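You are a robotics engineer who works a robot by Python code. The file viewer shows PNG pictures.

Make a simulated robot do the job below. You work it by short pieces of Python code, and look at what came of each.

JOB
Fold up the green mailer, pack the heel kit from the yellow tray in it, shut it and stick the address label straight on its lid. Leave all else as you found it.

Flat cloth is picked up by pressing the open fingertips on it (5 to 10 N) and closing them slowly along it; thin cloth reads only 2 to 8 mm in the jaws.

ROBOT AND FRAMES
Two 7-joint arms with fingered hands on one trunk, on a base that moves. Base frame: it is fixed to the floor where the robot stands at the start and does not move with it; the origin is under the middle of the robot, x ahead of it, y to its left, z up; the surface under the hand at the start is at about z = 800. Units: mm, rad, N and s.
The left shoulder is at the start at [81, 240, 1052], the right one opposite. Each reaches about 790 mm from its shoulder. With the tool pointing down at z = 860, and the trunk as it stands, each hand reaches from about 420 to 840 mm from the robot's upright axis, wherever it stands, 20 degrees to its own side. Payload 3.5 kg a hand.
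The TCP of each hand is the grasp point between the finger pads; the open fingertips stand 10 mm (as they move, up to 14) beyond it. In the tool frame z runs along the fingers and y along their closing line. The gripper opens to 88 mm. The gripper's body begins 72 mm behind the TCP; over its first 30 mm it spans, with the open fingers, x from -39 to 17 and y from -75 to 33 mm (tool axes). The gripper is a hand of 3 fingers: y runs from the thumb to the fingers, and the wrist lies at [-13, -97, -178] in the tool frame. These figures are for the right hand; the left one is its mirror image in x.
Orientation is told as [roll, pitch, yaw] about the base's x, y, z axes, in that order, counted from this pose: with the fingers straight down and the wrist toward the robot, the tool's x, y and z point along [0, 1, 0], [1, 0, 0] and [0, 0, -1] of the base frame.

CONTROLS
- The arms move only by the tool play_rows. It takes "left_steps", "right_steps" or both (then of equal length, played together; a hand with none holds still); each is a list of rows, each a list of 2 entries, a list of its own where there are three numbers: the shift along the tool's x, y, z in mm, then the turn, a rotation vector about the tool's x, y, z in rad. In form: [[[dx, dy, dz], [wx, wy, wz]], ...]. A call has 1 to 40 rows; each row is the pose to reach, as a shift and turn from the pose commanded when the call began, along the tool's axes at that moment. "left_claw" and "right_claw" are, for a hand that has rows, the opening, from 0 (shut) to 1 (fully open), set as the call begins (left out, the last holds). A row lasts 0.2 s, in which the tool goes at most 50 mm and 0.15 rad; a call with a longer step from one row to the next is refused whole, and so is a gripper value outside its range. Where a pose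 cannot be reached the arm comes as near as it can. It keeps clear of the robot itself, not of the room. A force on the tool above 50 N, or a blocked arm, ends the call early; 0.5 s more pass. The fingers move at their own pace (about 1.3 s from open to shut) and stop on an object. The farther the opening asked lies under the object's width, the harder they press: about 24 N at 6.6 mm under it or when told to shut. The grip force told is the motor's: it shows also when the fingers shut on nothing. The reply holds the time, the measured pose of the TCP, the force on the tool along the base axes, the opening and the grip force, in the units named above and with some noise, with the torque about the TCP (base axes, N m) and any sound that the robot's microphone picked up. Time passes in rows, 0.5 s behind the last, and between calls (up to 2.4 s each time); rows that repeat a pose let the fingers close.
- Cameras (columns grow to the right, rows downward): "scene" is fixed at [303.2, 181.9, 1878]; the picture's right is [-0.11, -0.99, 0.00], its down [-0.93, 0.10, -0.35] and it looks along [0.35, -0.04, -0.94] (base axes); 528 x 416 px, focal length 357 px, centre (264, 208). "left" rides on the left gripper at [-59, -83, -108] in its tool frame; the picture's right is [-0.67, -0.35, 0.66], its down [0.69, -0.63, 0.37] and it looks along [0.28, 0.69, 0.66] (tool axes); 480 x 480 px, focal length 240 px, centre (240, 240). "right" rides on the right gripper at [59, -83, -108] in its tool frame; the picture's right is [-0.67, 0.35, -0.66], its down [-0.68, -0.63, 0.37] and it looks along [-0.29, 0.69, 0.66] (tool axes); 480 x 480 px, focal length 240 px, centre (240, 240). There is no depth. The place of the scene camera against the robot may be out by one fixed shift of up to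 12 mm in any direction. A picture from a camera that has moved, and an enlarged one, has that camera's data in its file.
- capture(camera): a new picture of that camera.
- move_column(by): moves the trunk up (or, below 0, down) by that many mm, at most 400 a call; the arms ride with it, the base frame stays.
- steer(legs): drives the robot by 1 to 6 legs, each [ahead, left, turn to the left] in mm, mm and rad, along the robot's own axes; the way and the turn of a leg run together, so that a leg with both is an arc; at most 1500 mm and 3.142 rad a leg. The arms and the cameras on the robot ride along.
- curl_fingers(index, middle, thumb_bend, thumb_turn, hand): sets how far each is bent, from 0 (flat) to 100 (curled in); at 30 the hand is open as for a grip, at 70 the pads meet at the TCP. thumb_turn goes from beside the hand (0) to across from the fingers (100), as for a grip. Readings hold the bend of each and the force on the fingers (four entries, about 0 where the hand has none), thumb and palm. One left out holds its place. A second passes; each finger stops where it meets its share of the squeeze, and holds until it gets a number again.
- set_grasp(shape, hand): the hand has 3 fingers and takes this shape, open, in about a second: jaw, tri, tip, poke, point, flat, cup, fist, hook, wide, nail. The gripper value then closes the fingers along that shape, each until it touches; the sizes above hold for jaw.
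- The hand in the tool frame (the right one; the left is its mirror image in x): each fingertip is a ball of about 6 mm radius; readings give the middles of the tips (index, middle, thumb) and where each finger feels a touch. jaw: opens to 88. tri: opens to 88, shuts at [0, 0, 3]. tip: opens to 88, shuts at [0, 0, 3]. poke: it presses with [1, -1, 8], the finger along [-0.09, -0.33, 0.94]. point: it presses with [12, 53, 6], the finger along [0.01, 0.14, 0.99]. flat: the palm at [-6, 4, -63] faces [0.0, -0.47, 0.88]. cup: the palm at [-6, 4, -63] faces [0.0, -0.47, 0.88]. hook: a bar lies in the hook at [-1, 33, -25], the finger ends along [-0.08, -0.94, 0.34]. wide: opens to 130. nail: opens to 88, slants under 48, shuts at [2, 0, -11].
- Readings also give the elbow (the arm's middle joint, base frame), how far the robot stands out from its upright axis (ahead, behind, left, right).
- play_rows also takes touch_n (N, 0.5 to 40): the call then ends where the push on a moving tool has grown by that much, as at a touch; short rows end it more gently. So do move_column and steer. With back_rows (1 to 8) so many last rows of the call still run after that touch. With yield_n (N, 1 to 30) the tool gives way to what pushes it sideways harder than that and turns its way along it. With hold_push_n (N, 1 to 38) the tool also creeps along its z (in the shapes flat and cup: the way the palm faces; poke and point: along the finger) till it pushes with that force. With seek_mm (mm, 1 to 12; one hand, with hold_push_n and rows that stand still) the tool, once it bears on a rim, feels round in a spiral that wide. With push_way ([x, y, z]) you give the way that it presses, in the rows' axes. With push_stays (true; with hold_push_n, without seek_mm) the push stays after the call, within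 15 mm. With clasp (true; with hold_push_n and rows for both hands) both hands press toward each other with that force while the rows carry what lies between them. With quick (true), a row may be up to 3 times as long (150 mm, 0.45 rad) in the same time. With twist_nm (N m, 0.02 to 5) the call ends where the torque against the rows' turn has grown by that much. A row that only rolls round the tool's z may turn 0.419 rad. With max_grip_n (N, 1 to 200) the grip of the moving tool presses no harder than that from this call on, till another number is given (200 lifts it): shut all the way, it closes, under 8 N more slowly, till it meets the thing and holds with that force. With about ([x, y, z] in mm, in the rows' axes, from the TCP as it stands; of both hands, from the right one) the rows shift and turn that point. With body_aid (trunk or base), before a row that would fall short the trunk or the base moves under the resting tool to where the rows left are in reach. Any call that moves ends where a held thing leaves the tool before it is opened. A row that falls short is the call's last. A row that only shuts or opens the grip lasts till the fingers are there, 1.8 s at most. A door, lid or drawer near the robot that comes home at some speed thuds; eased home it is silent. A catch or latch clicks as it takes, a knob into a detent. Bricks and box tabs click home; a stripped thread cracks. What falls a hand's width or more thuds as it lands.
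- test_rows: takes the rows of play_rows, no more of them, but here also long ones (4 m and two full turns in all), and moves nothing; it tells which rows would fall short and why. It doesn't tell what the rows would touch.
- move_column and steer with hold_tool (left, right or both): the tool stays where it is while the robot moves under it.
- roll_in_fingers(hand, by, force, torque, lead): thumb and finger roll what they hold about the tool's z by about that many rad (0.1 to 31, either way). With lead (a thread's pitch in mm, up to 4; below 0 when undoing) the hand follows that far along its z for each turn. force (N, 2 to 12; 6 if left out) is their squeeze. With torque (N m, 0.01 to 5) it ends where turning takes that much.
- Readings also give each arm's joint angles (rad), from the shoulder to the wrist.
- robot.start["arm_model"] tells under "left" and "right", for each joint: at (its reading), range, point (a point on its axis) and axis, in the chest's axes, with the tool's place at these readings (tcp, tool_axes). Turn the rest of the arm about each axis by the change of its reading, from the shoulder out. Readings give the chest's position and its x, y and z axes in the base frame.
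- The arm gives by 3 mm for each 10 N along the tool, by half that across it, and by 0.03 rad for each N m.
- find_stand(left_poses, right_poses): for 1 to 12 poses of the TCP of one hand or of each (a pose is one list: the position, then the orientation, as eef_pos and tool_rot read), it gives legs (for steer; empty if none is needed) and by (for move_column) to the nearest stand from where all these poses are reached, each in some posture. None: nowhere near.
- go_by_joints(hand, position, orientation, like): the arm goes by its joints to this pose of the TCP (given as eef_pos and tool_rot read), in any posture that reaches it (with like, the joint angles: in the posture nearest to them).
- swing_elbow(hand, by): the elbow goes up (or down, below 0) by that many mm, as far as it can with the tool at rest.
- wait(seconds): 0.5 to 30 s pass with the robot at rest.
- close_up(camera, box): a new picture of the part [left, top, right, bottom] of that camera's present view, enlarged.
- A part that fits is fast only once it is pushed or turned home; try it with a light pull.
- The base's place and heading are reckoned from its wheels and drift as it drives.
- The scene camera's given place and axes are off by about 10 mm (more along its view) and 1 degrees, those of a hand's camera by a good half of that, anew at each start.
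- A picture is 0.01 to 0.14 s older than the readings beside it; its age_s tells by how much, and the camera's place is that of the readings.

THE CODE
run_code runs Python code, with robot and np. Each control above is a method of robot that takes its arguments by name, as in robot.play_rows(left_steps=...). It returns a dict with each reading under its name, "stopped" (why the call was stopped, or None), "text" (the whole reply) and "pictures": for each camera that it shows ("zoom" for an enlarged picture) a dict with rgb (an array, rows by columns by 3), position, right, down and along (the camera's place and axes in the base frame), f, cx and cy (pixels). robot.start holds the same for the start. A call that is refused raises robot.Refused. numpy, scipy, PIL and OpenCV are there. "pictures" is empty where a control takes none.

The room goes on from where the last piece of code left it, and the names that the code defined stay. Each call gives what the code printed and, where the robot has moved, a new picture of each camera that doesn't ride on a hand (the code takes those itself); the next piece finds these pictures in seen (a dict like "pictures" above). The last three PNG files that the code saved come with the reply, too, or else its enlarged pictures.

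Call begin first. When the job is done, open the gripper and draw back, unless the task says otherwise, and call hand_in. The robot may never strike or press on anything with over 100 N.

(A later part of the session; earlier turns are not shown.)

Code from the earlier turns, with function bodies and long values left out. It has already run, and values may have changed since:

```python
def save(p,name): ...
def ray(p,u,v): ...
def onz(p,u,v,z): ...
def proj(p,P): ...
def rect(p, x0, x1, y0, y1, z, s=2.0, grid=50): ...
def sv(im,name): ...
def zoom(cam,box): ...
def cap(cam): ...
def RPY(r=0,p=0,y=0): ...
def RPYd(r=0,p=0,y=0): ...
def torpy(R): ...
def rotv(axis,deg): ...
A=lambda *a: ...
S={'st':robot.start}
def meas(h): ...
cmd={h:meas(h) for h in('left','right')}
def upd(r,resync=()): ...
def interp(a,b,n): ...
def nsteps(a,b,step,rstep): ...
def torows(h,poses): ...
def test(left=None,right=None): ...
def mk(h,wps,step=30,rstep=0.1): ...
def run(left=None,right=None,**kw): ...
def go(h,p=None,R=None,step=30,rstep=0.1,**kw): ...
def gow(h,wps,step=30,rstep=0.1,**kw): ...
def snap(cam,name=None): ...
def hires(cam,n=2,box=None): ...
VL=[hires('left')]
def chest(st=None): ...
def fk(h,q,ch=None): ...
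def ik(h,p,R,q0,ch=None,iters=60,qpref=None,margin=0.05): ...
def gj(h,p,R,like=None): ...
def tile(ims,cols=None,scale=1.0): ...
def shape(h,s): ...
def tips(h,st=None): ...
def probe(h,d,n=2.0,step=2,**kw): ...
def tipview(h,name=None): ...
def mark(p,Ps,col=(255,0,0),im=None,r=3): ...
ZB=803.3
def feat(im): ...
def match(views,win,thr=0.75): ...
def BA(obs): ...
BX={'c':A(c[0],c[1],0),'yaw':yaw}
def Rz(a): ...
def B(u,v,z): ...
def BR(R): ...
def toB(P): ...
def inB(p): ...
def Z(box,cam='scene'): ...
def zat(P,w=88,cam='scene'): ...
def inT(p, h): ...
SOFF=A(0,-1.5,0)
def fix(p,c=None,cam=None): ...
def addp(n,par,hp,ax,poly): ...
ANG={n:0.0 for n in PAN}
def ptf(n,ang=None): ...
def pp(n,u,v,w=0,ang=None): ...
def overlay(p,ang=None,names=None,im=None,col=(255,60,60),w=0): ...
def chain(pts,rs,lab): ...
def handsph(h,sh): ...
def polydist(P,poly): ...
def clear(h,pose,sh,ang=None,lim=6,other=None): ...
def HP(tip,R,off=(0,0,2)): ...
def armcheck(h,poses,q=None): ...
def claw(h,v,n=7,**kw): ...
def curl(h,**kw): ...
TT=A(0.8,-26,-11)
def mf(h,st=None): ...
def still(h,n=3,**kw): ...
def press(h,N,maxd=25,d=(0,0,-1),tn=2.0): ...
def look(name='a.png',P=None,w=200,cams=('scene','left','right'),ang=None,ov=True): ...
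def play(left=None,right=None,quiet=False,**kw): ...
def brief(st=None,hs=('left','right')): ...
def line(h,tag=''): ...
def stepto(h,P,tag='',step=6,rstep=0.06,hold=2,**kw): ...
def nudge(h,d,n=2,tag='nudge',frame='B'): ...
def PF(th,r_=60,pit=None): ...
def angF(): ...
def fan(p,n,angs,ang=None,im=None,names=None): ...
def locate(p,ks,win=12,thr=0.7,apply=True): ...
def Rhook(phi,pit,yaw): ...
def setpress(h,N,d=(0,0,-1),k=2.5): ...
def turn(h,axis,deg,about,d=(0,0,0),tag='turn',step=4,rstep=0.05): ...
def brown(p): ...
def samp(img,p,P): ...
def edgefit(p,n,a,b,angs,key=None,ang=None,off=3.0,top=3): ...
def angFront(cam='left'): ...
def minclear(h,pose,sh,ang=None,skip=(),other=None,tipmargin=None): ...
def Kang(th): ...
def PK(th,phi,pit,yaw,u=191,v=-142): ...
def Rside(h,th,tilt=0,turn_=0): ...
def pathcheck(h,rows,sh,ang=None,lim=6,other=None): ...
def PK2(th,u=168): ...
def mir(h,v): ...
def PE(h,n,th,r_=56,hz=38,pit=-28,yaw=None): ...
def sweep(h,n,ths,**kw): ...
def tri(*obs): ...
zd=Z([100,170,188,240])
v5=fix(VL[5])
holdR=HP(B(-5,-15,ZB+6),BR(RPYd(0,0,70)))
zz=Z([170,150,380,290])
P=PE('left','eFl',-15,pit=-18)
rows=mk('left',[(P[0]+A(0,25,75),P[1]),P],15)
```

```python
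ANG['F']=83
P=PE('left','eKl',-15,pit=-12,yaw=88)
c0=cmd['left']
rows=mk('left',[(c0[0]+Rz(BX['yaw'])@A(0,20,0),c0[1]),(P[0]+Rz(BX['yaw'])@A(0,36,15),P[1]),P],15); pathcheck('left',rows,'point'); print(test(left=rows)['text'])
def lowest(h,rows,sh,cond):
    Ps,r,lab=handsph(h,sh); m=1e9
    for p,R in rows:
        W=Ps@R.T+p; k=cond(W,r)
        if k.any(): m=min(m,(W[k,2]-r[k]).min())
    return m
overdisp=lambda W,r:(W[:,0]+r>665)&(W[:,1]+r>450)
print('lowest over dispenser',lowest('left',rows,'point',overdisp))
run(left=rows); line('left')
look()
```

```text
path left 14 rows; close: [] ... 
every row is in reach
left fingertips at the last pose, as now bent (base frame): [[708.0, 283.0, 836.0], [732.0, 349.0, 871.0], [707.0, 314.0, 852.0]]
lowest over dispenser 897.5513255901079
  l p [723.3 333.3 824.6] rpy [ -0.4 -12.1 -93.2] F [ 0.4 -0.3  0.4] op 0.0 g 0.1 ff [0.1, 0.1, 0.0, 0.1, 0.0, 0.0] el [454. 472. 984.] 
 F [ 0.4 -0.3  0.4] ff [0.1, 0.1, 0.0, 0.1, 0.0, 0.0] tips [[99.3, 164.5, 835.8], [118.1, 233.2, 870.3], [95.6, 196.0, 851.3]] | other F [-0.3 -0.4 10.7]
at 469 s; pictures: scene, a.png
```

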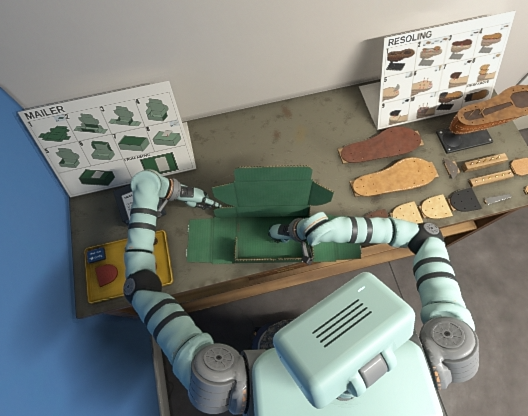

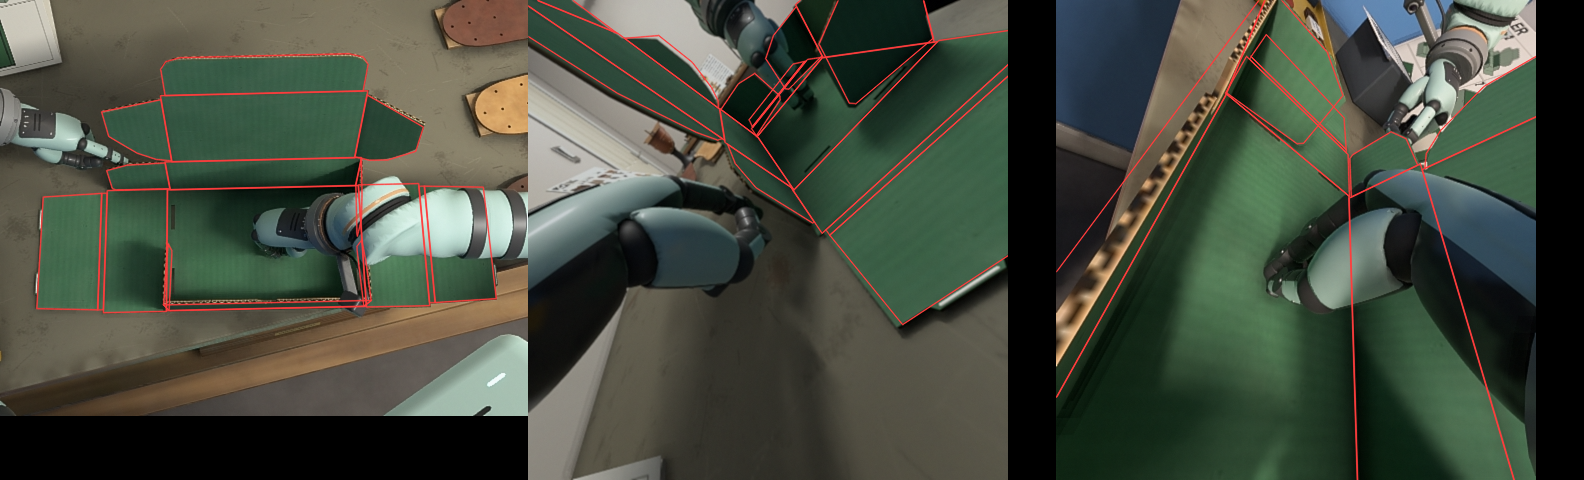

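```python
sweep('left','eKl',[0,15,30,45],pit=-12,yaw=86); print(S['st']['left_elbow'])
sweep('left','eKl',[60,75,90],pit=-14)
sweep('left','eKl',[105,120,140],pit=-16)
look('c.png',ang={'eKl':136})
sweep('left','eKl',[110,90,70],pit=-16)
nudge('left',[-20,45,40])
ANG['eKl']=93
look()
```

```text
eKl 45 F [-0.   1.5  0.3] ff [1.2, 0.0, 0.0, 0.0, 0.0, 0.1] tips [[46.8, 160.2, 844.7], [61.6, 228.5, 879.5], [40.9, 190.5, 860.3]] | other F [-0.8 -1.9 10.9] 
[395.4, 524.0, 979.4]
eKl 90 F [ 1.  -0.1 -0.4] ff [0.7, 0.1, 0.1, 0.0, 0.0, 0.0] tips [[24.3, 123.7, 847.0], [33.1, 193.3, 879.5], [15.3, 153.2, 861.4]] | other F [ 0.1 -1.3 10.7] 
eKl 140 F [-0.3  1.8  0.4] ff [1.1, 0.0, 0.1, 0.0, 0.1, 0.0] tips [[38.3, 76.3, 847.0], [41.8, 149.5, 876.3], [26.7, 107.7, 859.8]] | other F [-0.9 -1.7 10.9] 
eKl 70 F [-0.5 -0.3 -0.5] ff [0.0, 0.1, 0.0, 0.0, 0.0, 0.0] tips [[28.2, 141.2, 845.9], [40.7, 213.1, 875.7], [21.6, 173.1, 859.0]] | other F [-0.6 -0.3 11. ] 
nudge F [ 0.1  0.  -0.1] ff [0.0, 0.0, 0.1, 0.0, 0.0, 0.0] tips [[10.2, 186.2, 888.1], [22.8, 258.1, 917.9], [3.6, 218.0, 901.2]] | other F [-0.4 -0.7 10.8]
at 482 s; pictures: scene, c.png, a.png
```

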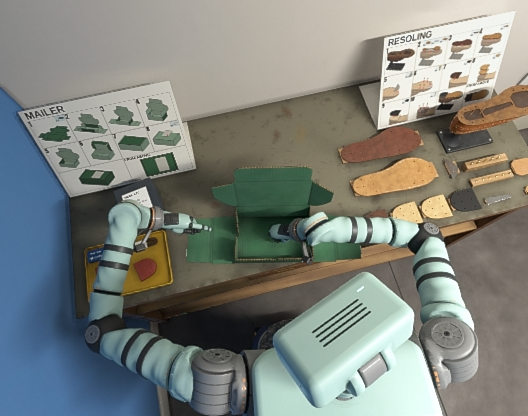

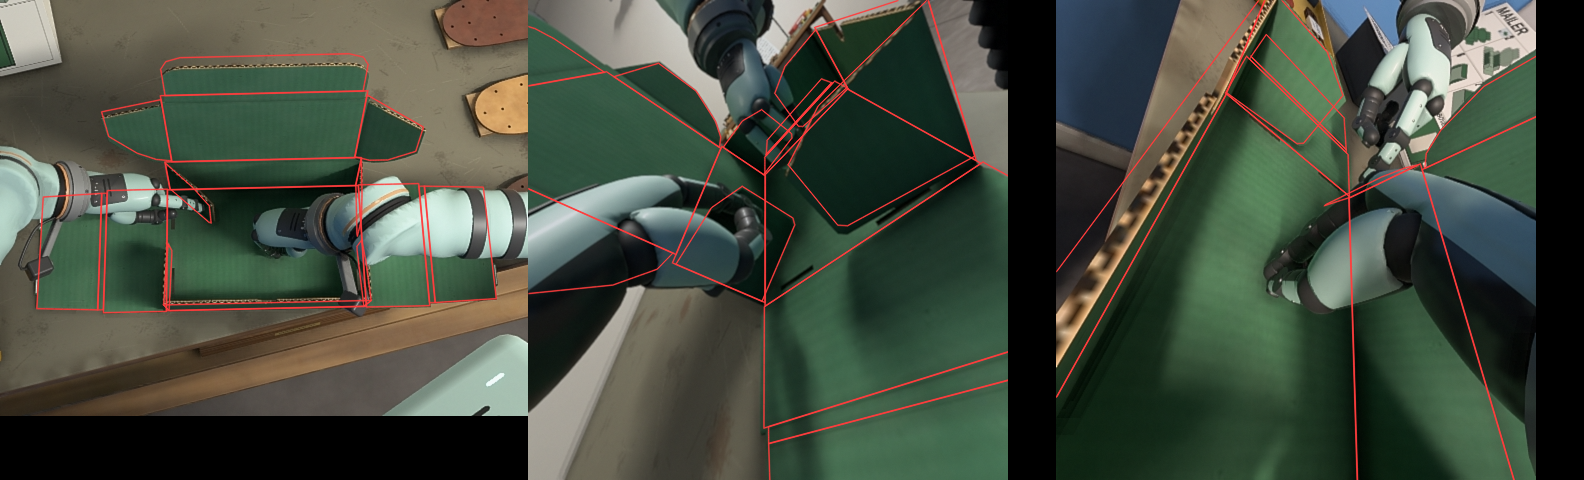

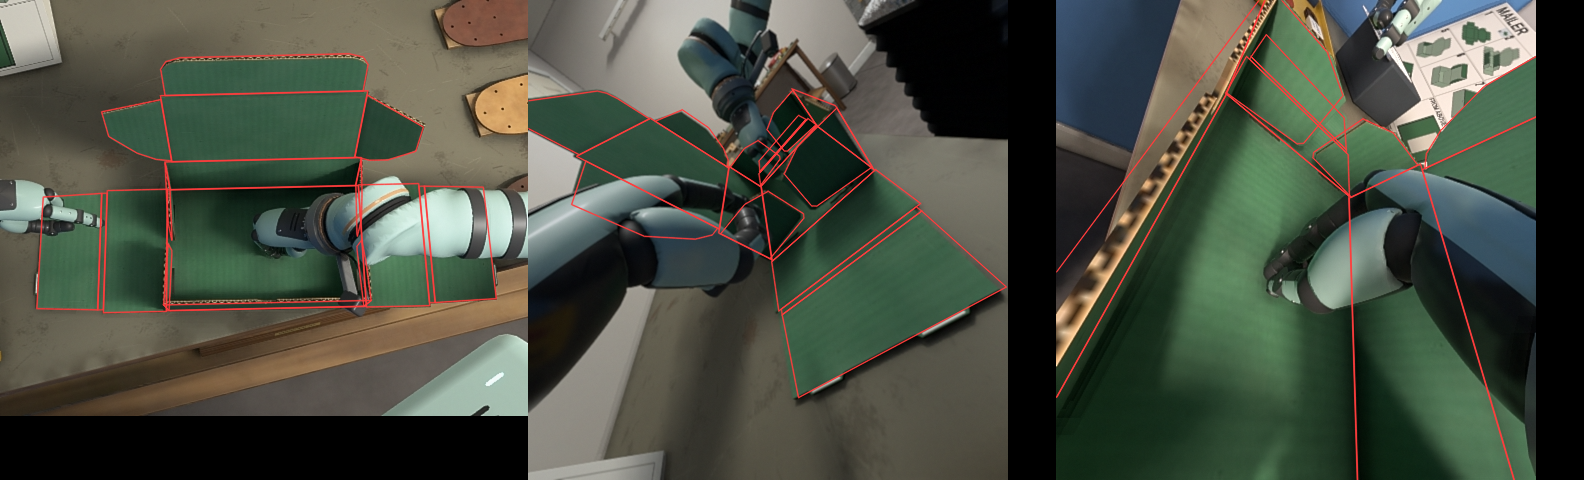

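```python
ANG.update(eKl=95,dr=22,K=83.5)
nudge('right',[0,0,15]); go('right',cmd['right'][0]+A(0,0,100))
Rp=BR(RPYd(0,-25,45))
rows=mk('right',[HP(B(-10,-160,950),Rp)],20); pathcheck('right',rows,'shut'); run(right=rows)
go('left',B(-10,170,935),BR(RPYd(0,0,-75)))
shape('left','jaw'); claw('left',0.0,max_grip_n=10)
holdL=HP(B(-5,25,ZB+6),BR(RPYd(0,0,-75)))
rows=mk('left',[(holdL[0]+A(0,0,115),holdL[1]),(holdL[0]+A(0,0,10),holdL[1])],20); pathcheck('left',rows,'shut',other=(meas('right'),'shut'))
run(left=rows)
press('left',14)
zz=Z([170,150,380,290]); locate(zz,[0,1,2,3,4,5,6,7,17,18,19,20],5,0.6)
def state_lid():
    zz=zat(B(80,0,980),170)
    k=edgefit(zz,'T',(359,-80),(359,80),np.arange(60,110,0.25),key='K'); 
    d=edgefit(zz,'dr',(284,-106),(263,-168),np.arange(-20,60,0.5),ang={'K':k[0]})
    return k,d,zz
k,d,zz=state_lid(); print(k,d); ANG['K']=k[0]; ANG['dr']=d[0]
print(toB(pp('dr',210,-168.5,1.5)),toB(pp('dr',262,-168.5,1.5)))
look()
```

```text
nudge F [-0.3  0.1 -0.4] ff [0.0, 0.1, 0.0, 0.0, 0.0, 0.0] tips [[-10.1, -10.9, 820.7], [2.3, -16.8, 820.1], [-5.6, -17.3, 820.8]] | other F [ 0.4 -0.5  0.4] 
  r p [586.5 113.3 923.4] rpy [-0.1  0.1 64.9] F [ 0.5 -0.4  0.3] op 0.0 g 10.0 ff [0.0, 0.0, 0.1, 0.1, 0.1, 0.0] el [ 532. -261. 1038.] 
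 path right 8 rows; close: [] ... 
   ! right off by [ 2.5 20.9 -5.1] 0.096
  r p [572.1 -11.2 946.7] rpy [ -0.9 -21.3  44.2] F [0.4 0.1 0.5] op 0.0 g 10.3 ff [0.0, 0.0, 0.0, 0.0, 0.1, 0.0] el [ 416. -362.  920.] 
  >> ['right hand out of reach, approached as far as the arm can: row 7 (row 7: joint 4 at its end (1 is at the shoulder); short by 3.0 mm and 0.017 rad)']
  l p [599.2 297.2 932.8] rpy [  0.1   0.3 -80. ] F [-0.2 -0.5  0.1] op 0.0 g 0.1 ff [0.1, 0.1, 0.0, 0.0, 0.0, 0.0] el [ 368.  561. 1060.] 
jaw [[-5.0, 48.2, 2.0], [8.1, 44.8, 4.0], [-2.0, -42.1, 4.1]] [31.0, 34.0, 32.0, 97.0] 81.5
left claw 0.0 [[-6.5, 0.3, 3.4], [9.0, 0.8, 3.6], [0.8, -3.6, 2.4]] [71.0, 72.0, 70.0, 100.0] 0.2 10.3
 path left 14 rows; close: [] ... 
  l p [591.  150.9 820.5] rpy [ -0.3  -0.1 -80. ] F [0.2 0.1 0.6] op 0.2 g 9.6 ff [0.0, 0.0, 0.0, 0.0, 0.0, 0.1] el [430. 487. 963.] 
 touch tips [[-11.1, 21.8, 809.2], [2.8, 26.4, 808.8], [-5.4, 26.3, 810.5]]
 pressed left [ 0.31  1.04 13.73] [0.0, 0.1, 0.1, 0.1, 0.0, 0.0] [[-11.0, 21.4, 808.8], [2.4, 25.1, 808.7], [-5.5, 28.2, 810.6]]
locate n 5 d [-0.36  0.09] deg -0.08 res [0.  0.3 2.6 0.2 0.4]
(83.5, 0.039) (20.0, 0.021)
[  66.53 -164.15  939.35] [  72.41 -164.15  991.02]
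at 502 s; pictures: scene, a.png
```

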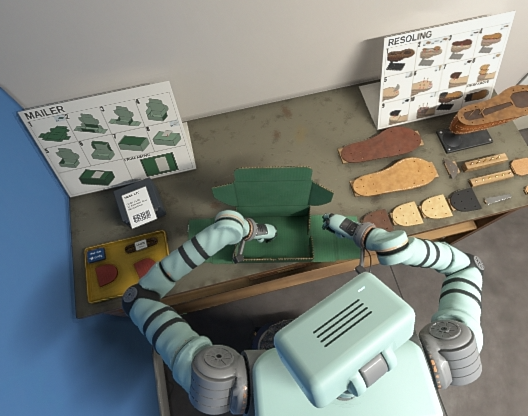

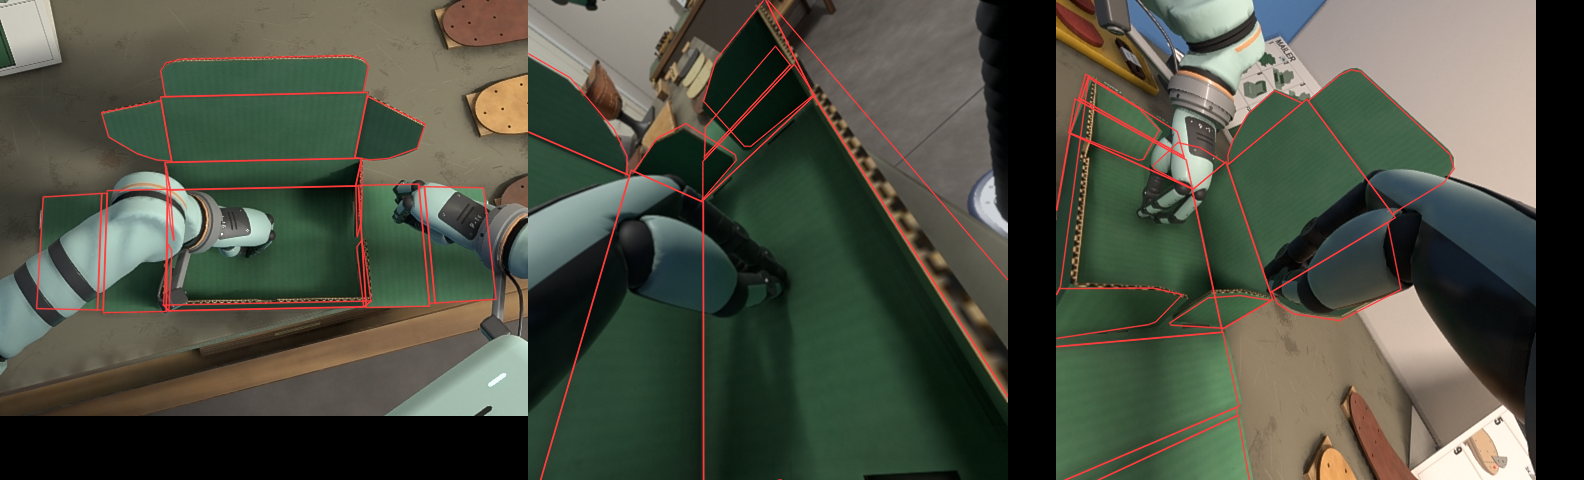

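```python
nudge('left',[0,0,20])
r=upd(robot.move_column(by=70),('left','right')); brief(); print(r['chest position'])
still('right'); brief(hs=['right']); cmd['right']=meas('right')
go('left',holdL[0]+A(0,0,10),holdL[1],step=15)
press('left',14)
Rp=BR(RPYd(0,-25,45))
P=HP(B(40,-152,965),Rp)
rows=mk('right',[P],15); pathcheck('right',rows,'shut'); print(test(right=rows)['text']); run(right=rows); line('right')
```

```text
nudge F [ 0.4  0.1 -0.1] ff [0.0, 0.0, 0.0, 0.0, 0.0, 0.0] tips [[-9.7, 21.6, 823.3], [3.7, 25.3, 823.2], [-4.2, 28.3, 825.1]] | other F [0.3 0.2 0.5] 
  l p [590.1 150.6 895.8] rpy [ -0.5  -0.1 -80.1] F [-0.5 -0.4 -0.8] op 0.2 g 10.5 ff [0.0, 0.0, 0.0, 0.0, 0.0, 0.0] el [ 425.  485. 1083.] 
  r p [ 573.   -13.6 1016.2] rpy [ -0.9 -21.1  44.1] F [ 0.3 -0.7  0.9] op 0.0 g 9.9 ff [0.0, 0.0, 0.1, 0.1, 0.0, 0.0] el [ 404. -394. 1060.] 
[158.9, 50.4, 1168.6]
  r p [ 571.7  -11.7 1017.9] rpy [ -1.  -21.2  44.1] F [ 0.2  0.2 -0.2] op 0.0 g 10.0 ff [0.0, 0.0, 0.0, 0.0, 0.1, 0.0] el [ 401. -394. 1056.] 
  l p [593.6 151.9 821.4] rpy [  0.   -0.2 -80.2] F [ 0.4 -0.8  0. ] op 0.2 g 10.2 ff [0.0, 0.1, 0.0, 0.0, 0.0, 0.0] el [ 411.  475. 1038.] 
 touch tips [[-7.0, 22.2, 809.6], [6.5, 25.9, 809.5], [-1.4, 29.0, 811.4]]
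 pressed left [-0.6   1.87 14.37] [0.0, 0.0, 0.1, 0.0, 0.1, 0.0] [[-7.6, 23.7, 809.2], [5.8, 27.4, 809.1], [-2.1, 30.4, 811.0]]
 path right 5 rows; close: [] ... 
every row is in reach
right fingertips at the last pose, as now bent (base frame): [[619.0, -24.0, 964.0], [627.0, -34.0, 965.0], [620.0, -31.0, 963.0]]
  r p [620.  -27.8 967.7] rpy [  0.2 -25.2  39.8] F [ 0.4 -0.4  0.4] op 0.0 g 9.8 ff [0.0, 0.0, 0.0, 0.0, 0.1, 0.1] el [ 375. -393. 1020.] 
 F [ 0.4 -0.4  0.4] ff [0.0, 0.0, 0.0, 0.0, 0.1, 0.1] tips [[38.4, -146.5, 966.7], [47.4, -156.8, 965.6], [40.0, -153.9, 964.9]] | other F [-0.3  1.2 12.6]
at 516 s; pictures: scene
```

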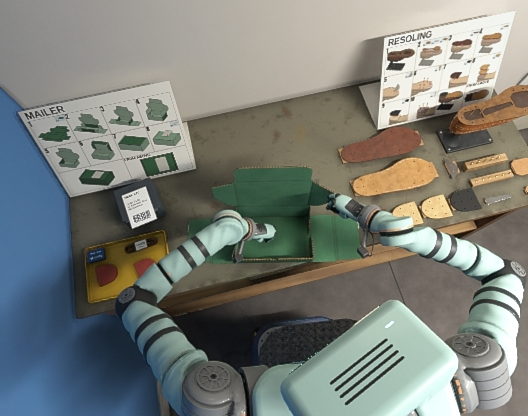

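```python
for dd in(30,33): nudge('right',[dd,-1,-5])
look('b.png')
nudge('right',[-65,0,10])
k,d,zz=state_lid(); print(k,d); ANG['K']=k[0]; ANG['dr']=d[0]
print(toB(pp('dr',210,-168.5,1.5)),toB(pp('dr',262,-168.5,1.5)))
look()
```

```text
nudge F [0.1 0.1 0. ] ff [0.1, 0.1, 0.0, 0.1, 0.0, 0.0] tips [[69.1, -148.6, 960.1], [78.1, -158.9, 959.0], [70.7, -156.0, 958.3]] | other F [-0.8  1.8 13.4] 
nudge F [-0.3 -0.   0.2] ff [0.0, 0.1, 0.0, 0.0, 0.1, 0.0] tips [[101.9, -148.4, 956.6], [110.9, -158.7, 955.5], [103.5, -155.9, 954.8]] | other F [-0.5  1.5 13.1] 
nudge F [-0.6  0.3 -0.4] ff [0.0, 0.0, 0.0, 0.0, 0.0, 0.1] tips [[36.3, -148.1, 966.2], [45.3, -158.4, 965.1], [37.9, -155.5, 964.4]] | other F [-0.5  1.6 13.3] 
(74.8, 0.026) (16.5, 0.013)
[  90.96 -165.45  937.97] [ 104.59 -165.45  988.15]
at 522 s; pictures: scene, b.png, a.png
```

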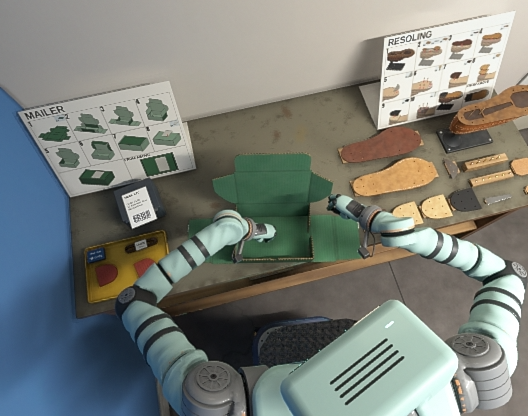

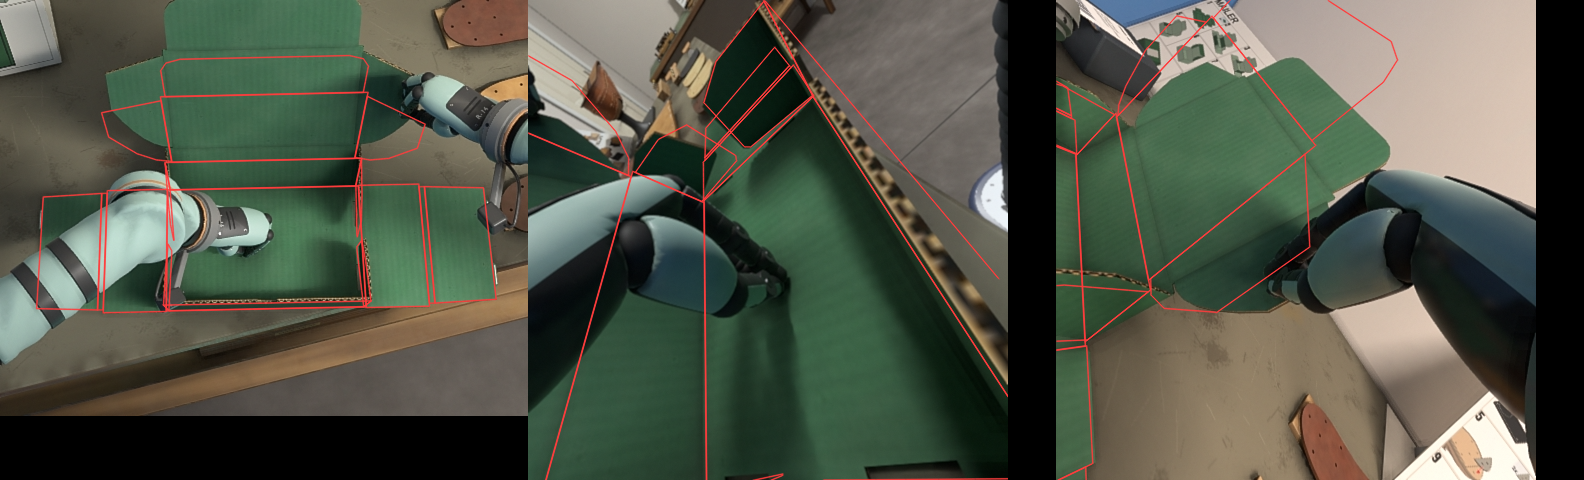

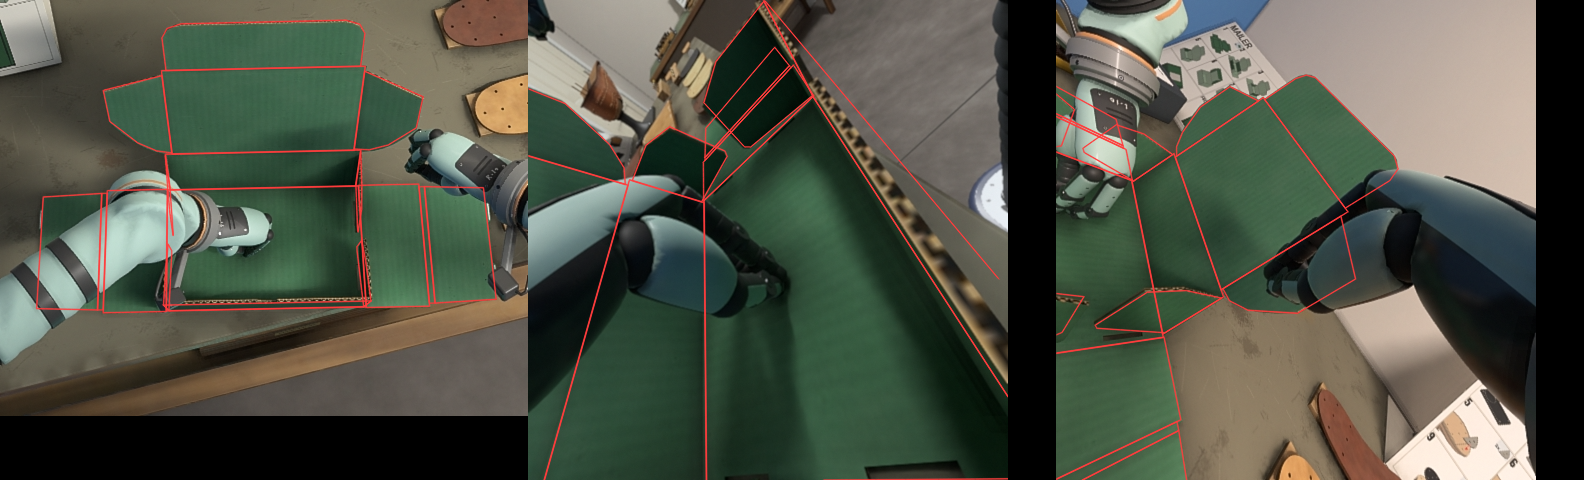

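```python
go('right',B(-10,-220,930),BR(RPYd(0,-15,70)))
def thook(h):
    shape(h,'nail'); claw(h,0.45); curl(h,index=3,middle=3); r=upd(robot.wait(seconds=2.5)); print(r[h+'_fingertips'])
thook('right')
def Sang(sd,th,psi=None):
    psi=min(th,36)*1.0 if psi is None else psi
    return {'S'+sd:th,'R'+sd:psi*0.53,'I'+sd:psi*0.47}
def PS(h,th,r_=None,u=None,pit=None,psi=None,yaw=88):
    sd=h[0]; s=1 if sd=='l' else -1
    r_=np.interp(th,[0,30,90],[63,62,55]) if r_ is None else r_
    u=np.interp(th,[0,90],[-58,-58]) if u is None else u
    pit=np.interp(th,[0,20,60,90],[-25,-35,-42,-40]) if pit is None else pit
    return HP(pp('I'+sd,u,s*(195.9+r_),-7.5,Sang(sd,th,psi) if th>=0 else {'S'+sd:th}),BR(RPYd(0,pit,-s*yaw)),mir(h,TT))
ths=[-4,0,5,10,20,30,45,60,75,88]
for th in ths:
    P=PS('right',th); print(th,np.round(P[0]),clear('right',P,'thook',Sang('r',max(th,0)),lim=8,other=(meas('left'),'shut')))
pre=(PS('right',-4)[0]+Rz(BX['yaw'])@A(0,-25,0),PS('right',-4)[1]); print(clear('right',pre,'thook',lim=10))
armcheck('right',[pre]+[PS('right',th) for th in(0,30,60,88)])
print(test(right=[(pre[0]+A(0,0,60),pre[1]),pre]+[PS('right',th) for th in ths])['text'])
```

```text
r p [564.6 -92.7 928.1] rpy [ -0.2 -14.8  64.6] F [ 0.1 -0.4  0.1] op 0.0 g 10.2 ff [0.1, 0.1, 0.0, 0.0, 0.0, 0.0] el [ 343. -452. 1111.] 
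nail [[1.8, 45.1, 2.9], [-7.2, -3.8, -39.2], [-0.2, -42.9, 2.5]] [34.0, 92.0, 34.0, 99.0] 76.6
right claw 0.45 [[0.8, 25.7, -11.3], [-7.3, -3.2, -39.0], [0.2, -25.7, -10.8]] [60.0, 93.0, 40.0, 100.0] 40.0 0.0
right curl [[5.5, 37.2, -6.9], [-8.3, 0.6, -26.6], [0.2, -25.7, -10.8]] [46.0, 84.0, 38.0, 100.0]
[[8.0, 66.0, -10.6], [-8.8, 36.5, -5.6], [0.2, -25.7, -10.8]]
-4 [517. -97. 785.] ['Ir:th 4.6']
0 [517. -98. 795.] ['Ir:th_tip -0.5']
5 [517. -98. 815.] ['Ir:th_tip -0.4']
10 [517. -95. 834.] ['Ir:th_tip -0.3']
20 [519. -83. 870.] ['Ir:th_tip -0.1']
30 [521. -61. 900.] ['Ir:th_tip 0.1']
45 [524. -28. 926.] ['Ir:th_tip 0.3']
60 [526.   4. 940.] ['Ir:th_tip 0.4']
75 [530.  38. 944.] ['Ir:th_tip 0.5']
88 [532.  67. 940.] ['Ir:th_tip 0.5']
[]
  q [ 0.36  1.05 -0.75  1.79  2.33 -0.85 -1.26] e 0.0 0.00 el [ 284. -435. 1007.] wr [ 513. -237.  880.]
  q [ 0.41  1.03 -0.8   1.84  2.25 -0.78 -1.18] e 0.0 0.00 el [ 296. -431. 1008.] wr [ 515. -213.  890.]
  q [ 0.43  1.08 -0.67  2.02  2.4  -0.74 -1.12] e 0.2 0.00 el [ 300. -438. 1023.] wr [ 517. -193.  969.]
  q [ 0.58  0.98 -0.77  2.07  2.26 -0.58 -0.99] e 0.0 0.00 el [ 339. -414. 1015.] wr [ 522. -133.  997.]
  q [ 0.83  0.9  -1.03  2.04  1.96 -0.36 -0.75] e 0.0 0.00 el [ 398. -381. 1031.] wr [ 528.  -68. 1001.]
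every row is in reach
right fingertips at the last pose, as now bent (base frame): [[528.0, 112.0, 992.0], [543.0, 91.0, 969.0], [528.0, 41.0, 932.0]]
at 530 s; pictures: scene
```

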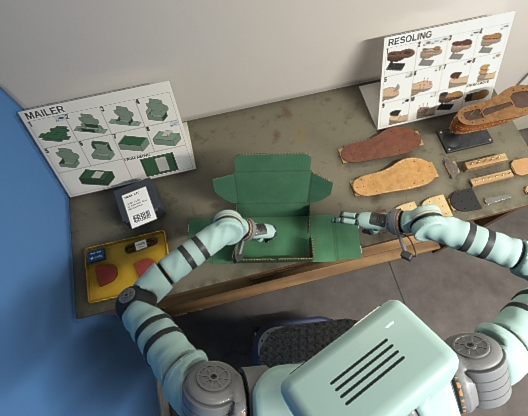

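```python
upd(robot.wait(seconds=1.5)); print(S['st']['right_fingertips'])
TT=A(0.5,-26,-11)
rows=mk('right',[(pre[0]+A(0,0,60),pre[1]),pre],15); pathcheck('right',rows,'thook'); run(right=rows); line('right')
still('right')
stepto('right',PS('right',-4),'-4',step=5)
look('b.png')
for th in(0,5,10,20,30):
    r=stepto('right',PS('right',th),str(th)); print('     ',r.get('right_touch'))
look(ang=Sang('r',30))
```

```text
[[8.7, 72.4, -14.8], [-9.2, 57.2, -5.0], [0.2, -25.7, -10.8]]
 path right 11 rows; close: [] ... 
  r p [ 513.5 -121.9  786.6] rpy [  0.1 -25.2  82.8] F [ 0.1 -0.6  1.3] op 83.9 g 0.0 ff [0.1, 0.0, 0.1, 0.0, 0.1, 0.0] el [ 277. -433. 1003.] 
 F [ 0.2 -0.6  1.3] ff [0.1, 0.0, 0.1, 0.0, 0.1, 0.0] tips [[-64.3, -195.8, 830.8], [-46.5, -188.7, 825.7], [-58.9, -283.0, 785.4]] | other F [-0.6  1.9 12.5] 
-4 F [ 0.4 -0.1  0.5] ff [0.1, 0.0, 0.0, 0.0, 0.0, 0.0] tips [[-62.2, -170.0, 828.7], [-43.9, -157.2, 832.3], [-56.7, -257.3, 783.5]] | other F [-0.3  1.4 13.3] 
0 F [-0.6  0.3 -0.3] ff [0.1, 0.0, 0.1, 0.0, 0.2, 0.0] tips [[-63.2, -170.3, 840.7], [-44.9, -157.5, 844.1], [-57.8, -258.0, 796.2]] | other F [-0.5  1.3 13.2] 
      None
5 F [ 0.2 -0.3 -0.3] ff [0.1, 0.0, 0.0, 0.0, 0.2, 0.0] tips [[-63.1, -173.4, 859.1], [-44.9, -160.8, 863.1], [-57.8, -258.9, 810.4]] | other F [-0.6  1.4 13.2] 
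      [None, None, [-1.2, -22.8, -16.2]]
10 F [-0.1 -0.1 -0.3] ff [0.1, 0.0, 0.1, 0.0, 0.6, 0.0] tips [[-63.5, -171.9, 884.4], [-45.2, -159.6, 889.2], [-57.7, -255.1, 831.9]] | other F [-0.7  1.7 12.6] 
      [None, None, [-0.2, -21.8, -14.9]]
20 F [ 0.1  0.2 -0.9] ff [0.1, 0.1, 0.0, 0.0, 0.8, 0.0] tips [[-63.8, -164.4, 925.2], [-45.6, -152.5, 931.1], [-57.5, -243.3, 865.8]] | other F [-0.6  1.5 13.4] 
      [None, None, [-0.3, -21.2, -12.1]]
30 F [ 0.5 -0.7 -0.8] ff [0.1, 0.0, 0.0, 0.0, 1.0, 0.1] tips [[-63.4, -145.6, 955.7], [-45.2, -133.9, 962.0], [-57.0, -222.2, 893.4]] | other F [-0.5  1.6 13.6] 
      [None, None, [0.0, -20.7, -10.9]]
at 544 s; pictures: scene, b.png, a.png
```

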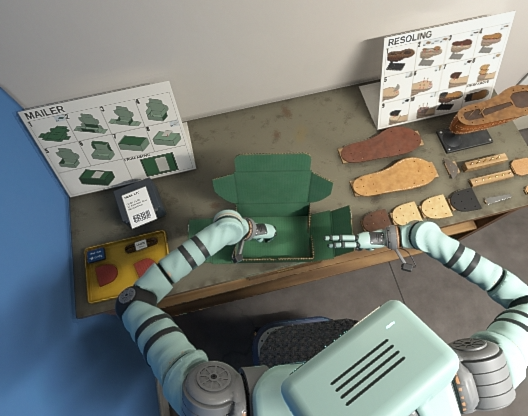

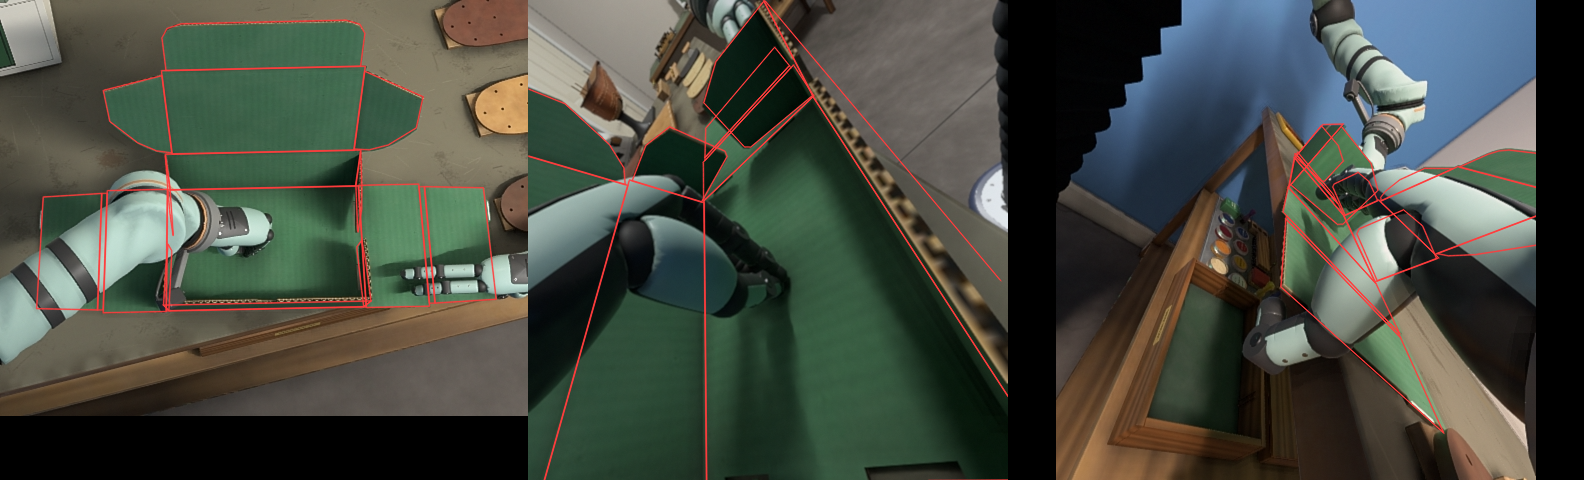

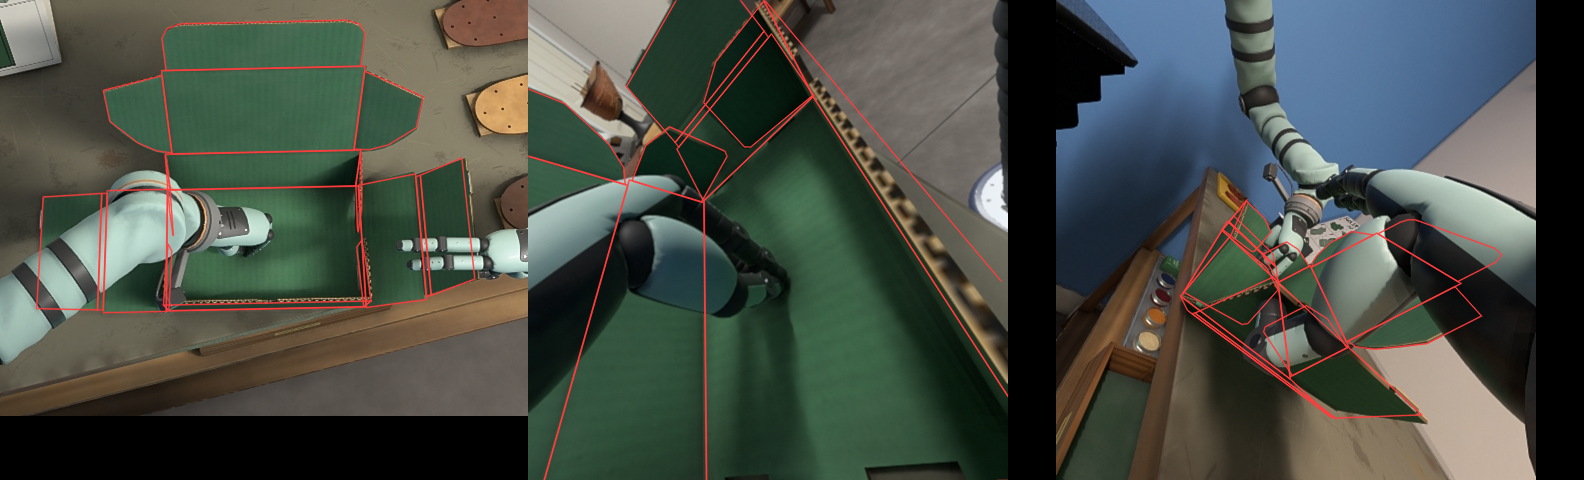

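```python
for th in(45,60,75):
    r=stepto('right',PS('right',th),str(th)); print('     ',r.get('right_touch'))
look('b.png',ang=Sang('r',75))
r=stepto('right',PS('right',90),'90'); print('     ',r.get('right_touch'))
look(ang=Sang('r',90))
```

```text
45 F [ 0.4 -0.2 -0.3] ff [0.1, 0.0, 0.0, 0.0, 0.8, 0.1] tips [[-65.5, -115.0, 984.1], [-47.5, -103.6, 991.1], [-58.5, -188.8, 918.4]] | other F [-0.8  1.2 13.1] 
      [None, None, [-0.2, -22.3, -6.1]]
60 F [ 0.3 -0.5 -0. ] ff [0.0, 0.1, 0.0, 0.1, 0.9, 0.1] tips [[-66.8, -84.7, 1001.6], [-48.7, -73.5, 1009.1], [-59.9, -155.9, 933.3]] | other F [-0.5  1.  12.8] 
      [None, None, [-3.3, -23.1, -3.8]]
75 F [-0.4 -0.7  0.2] ff [0.0, 0.0, 0.0, 0.0, 0.8, 0.1] tips [[-65.4, -49.9, 1004.3], [-47.3, -38.7, 1011.5], [-58.7, -121.7, 936.4]] | other F [-0.3  0.7 13.1] 
      [None, None, [-1.4, -23.0, -4.4]]
90 F [ 0.  -1.8  0.4] ff [0.0, 0.0, 0.0, 0.1, 1.5, 0.1] tips [[-66.2, -16.0, 998.8], [-48.1, -4.6, 1005.9], [-59.3, -88.9, 932.3]] | other F [-0.5  1.  12.9] 
      [None, None, [-3.9, -22.9, -3.6]]
at 552 s; pictures: scene, b.png, a.png
```

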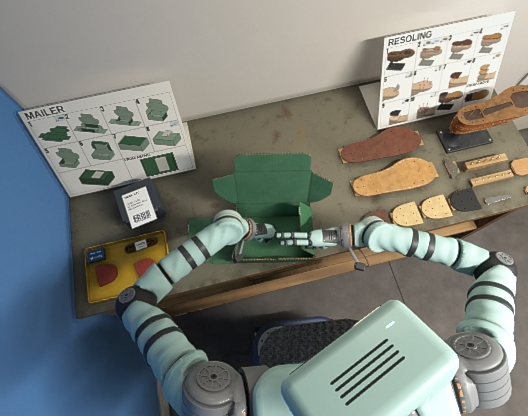

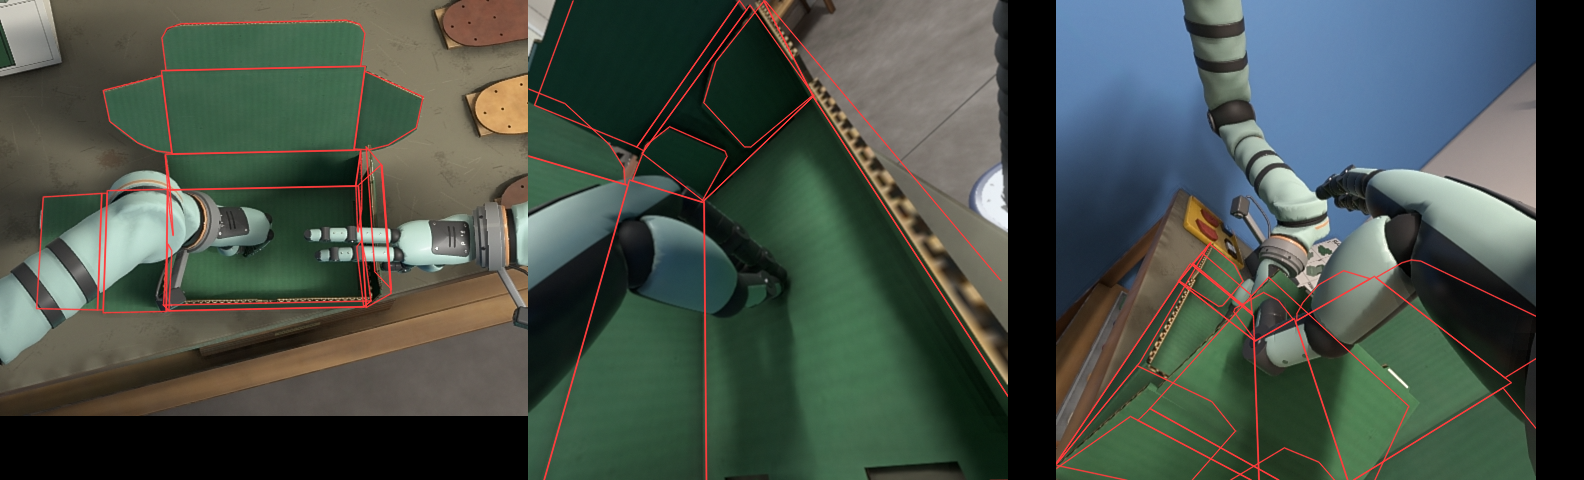

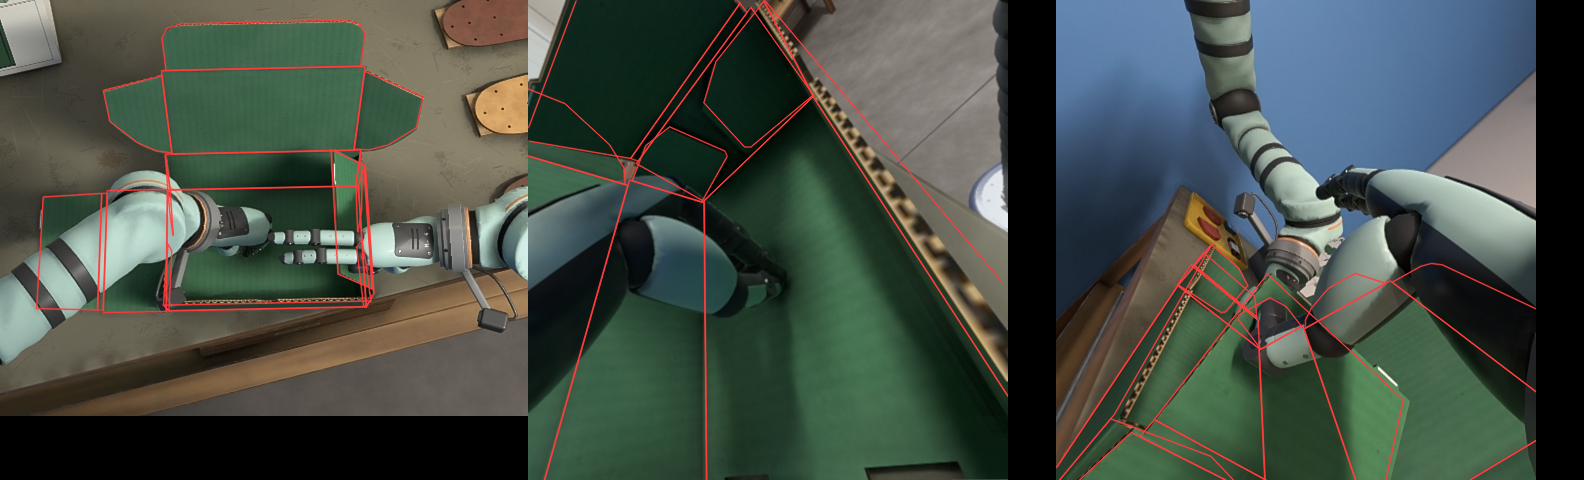

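```python
for th,psi in((78,22),(66,10),(54,0),(46,0)):
    r=stepto('right',PS('right',th,r_=58,psi=psi),str(th),step=8)
nudge('right',[0,-40,10])
go('right',B(0,-260,945),BR(RPYd(0,-25,88)))
shape('right','jaw')
zz=Z([170,150,380,290]); locate(zz,[0,1,2,3,4,5,17,18],5,0.6)
pr=fix(hires('right',2))
def fitside(p,sd,Ss=np.arange(40,92,1.0),psis=np.arange(-10,120,2.0)):
    s=1 if sd=='l' else -1
    a=edgefit(p,'S'+sd,(-75,s*125),(-75,s*187),Ss)
    img=brown(p); best=[]
    for psi in psis:
        ang=Sang(sd,a[0],psi); best.append(edgefit(p,'I'+sd,(-71.3,s*200),(-68.6,s*265),[ang['I'+sd]],ang=ang)[1])
    return a,psis[int(np.argmax(best))],max(best)
f=fitside(pr,'r'); print(f)
ANG.update(Sang('r',f[0][0],f[1]))
sv(tile([overlay(zz),overlay(pr)]),'a.png')
```

```text
78 F [ 0.  -0.4 -0.2] ff [0.1, 0.0, 0.0, 0.0, 0.5, 0.0] tips [[-65.9, -56.8, 1007.3], [-47.8, -45.6, 1014.5], [-60.1, -128.8, 940.0]] | other F [ 0.2  1.  13.2] 
66 F [ 0.2 -0.5  0. ] ff [0.0, 0.0, 0.0, 0.1, 0.2, 0.0] tips [[-65.7, -99.6, 999.2], [-47.6, -88.5, 1006.5], [-60.0, -170.4, 930.7]] | other F [-0.6  1.3 12.8] 
54 F [-0.6 -0.5  0.3] ff [0.1, 0.0, 0.0, 0.0, 0.0, 0.1] tips [[-65.1, -130.1, 976.3], [-46.9, -118.9, 983.5], [-59.4, -202.4, 909.3]] | other F [-0.2  1.1 13.2] 
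46 F [-0.   0.2 -0.8] ff [0.0, 0.0, 0.0, 0.0, 0.0, 0.1] tips [[-62.2, -142.7, 961.2], [-44.1, -131.3, 968.1], [-56.4, -216.3, 895.7]] | other F [-0.6  1.1 12.9] 
nudge F [-0.5 -0.2  0.2] ff [0.0, 0.1, 0.0, 0.0, 0.1, 0.0] tips [[-61.3, -183.2, 970.8], [-43.2, -171.8, 977.6], [-55.8, -256.9, 905.4]] | other F [-0.2  1.1 13. ] 
  r p [ 570.5 -133.5  944.7] rpy [  0.4 -24.6  82.2] F [-0.2 -0.1  0.4] op 83.7 g 0.1 ff [0.0, 0.0, 0.1, 0.0, 0.0, 0.0] el [ 325. -453. 1089.] 
jaw [[6.0, 51.4, 2.1], [-8.9, 53.4, 2.3], [-0.8, -48.5, 2.5]] [29.0, 27.0, 35.0, 99.0] 83.2
locate n 2 d [-0.08 -0.5 ] deg -0.08 res [0.2 0.2]
((40.0, 0.005), np.float64(12.0), 0.003)
at 562 s; pictures: scene, a.png
```

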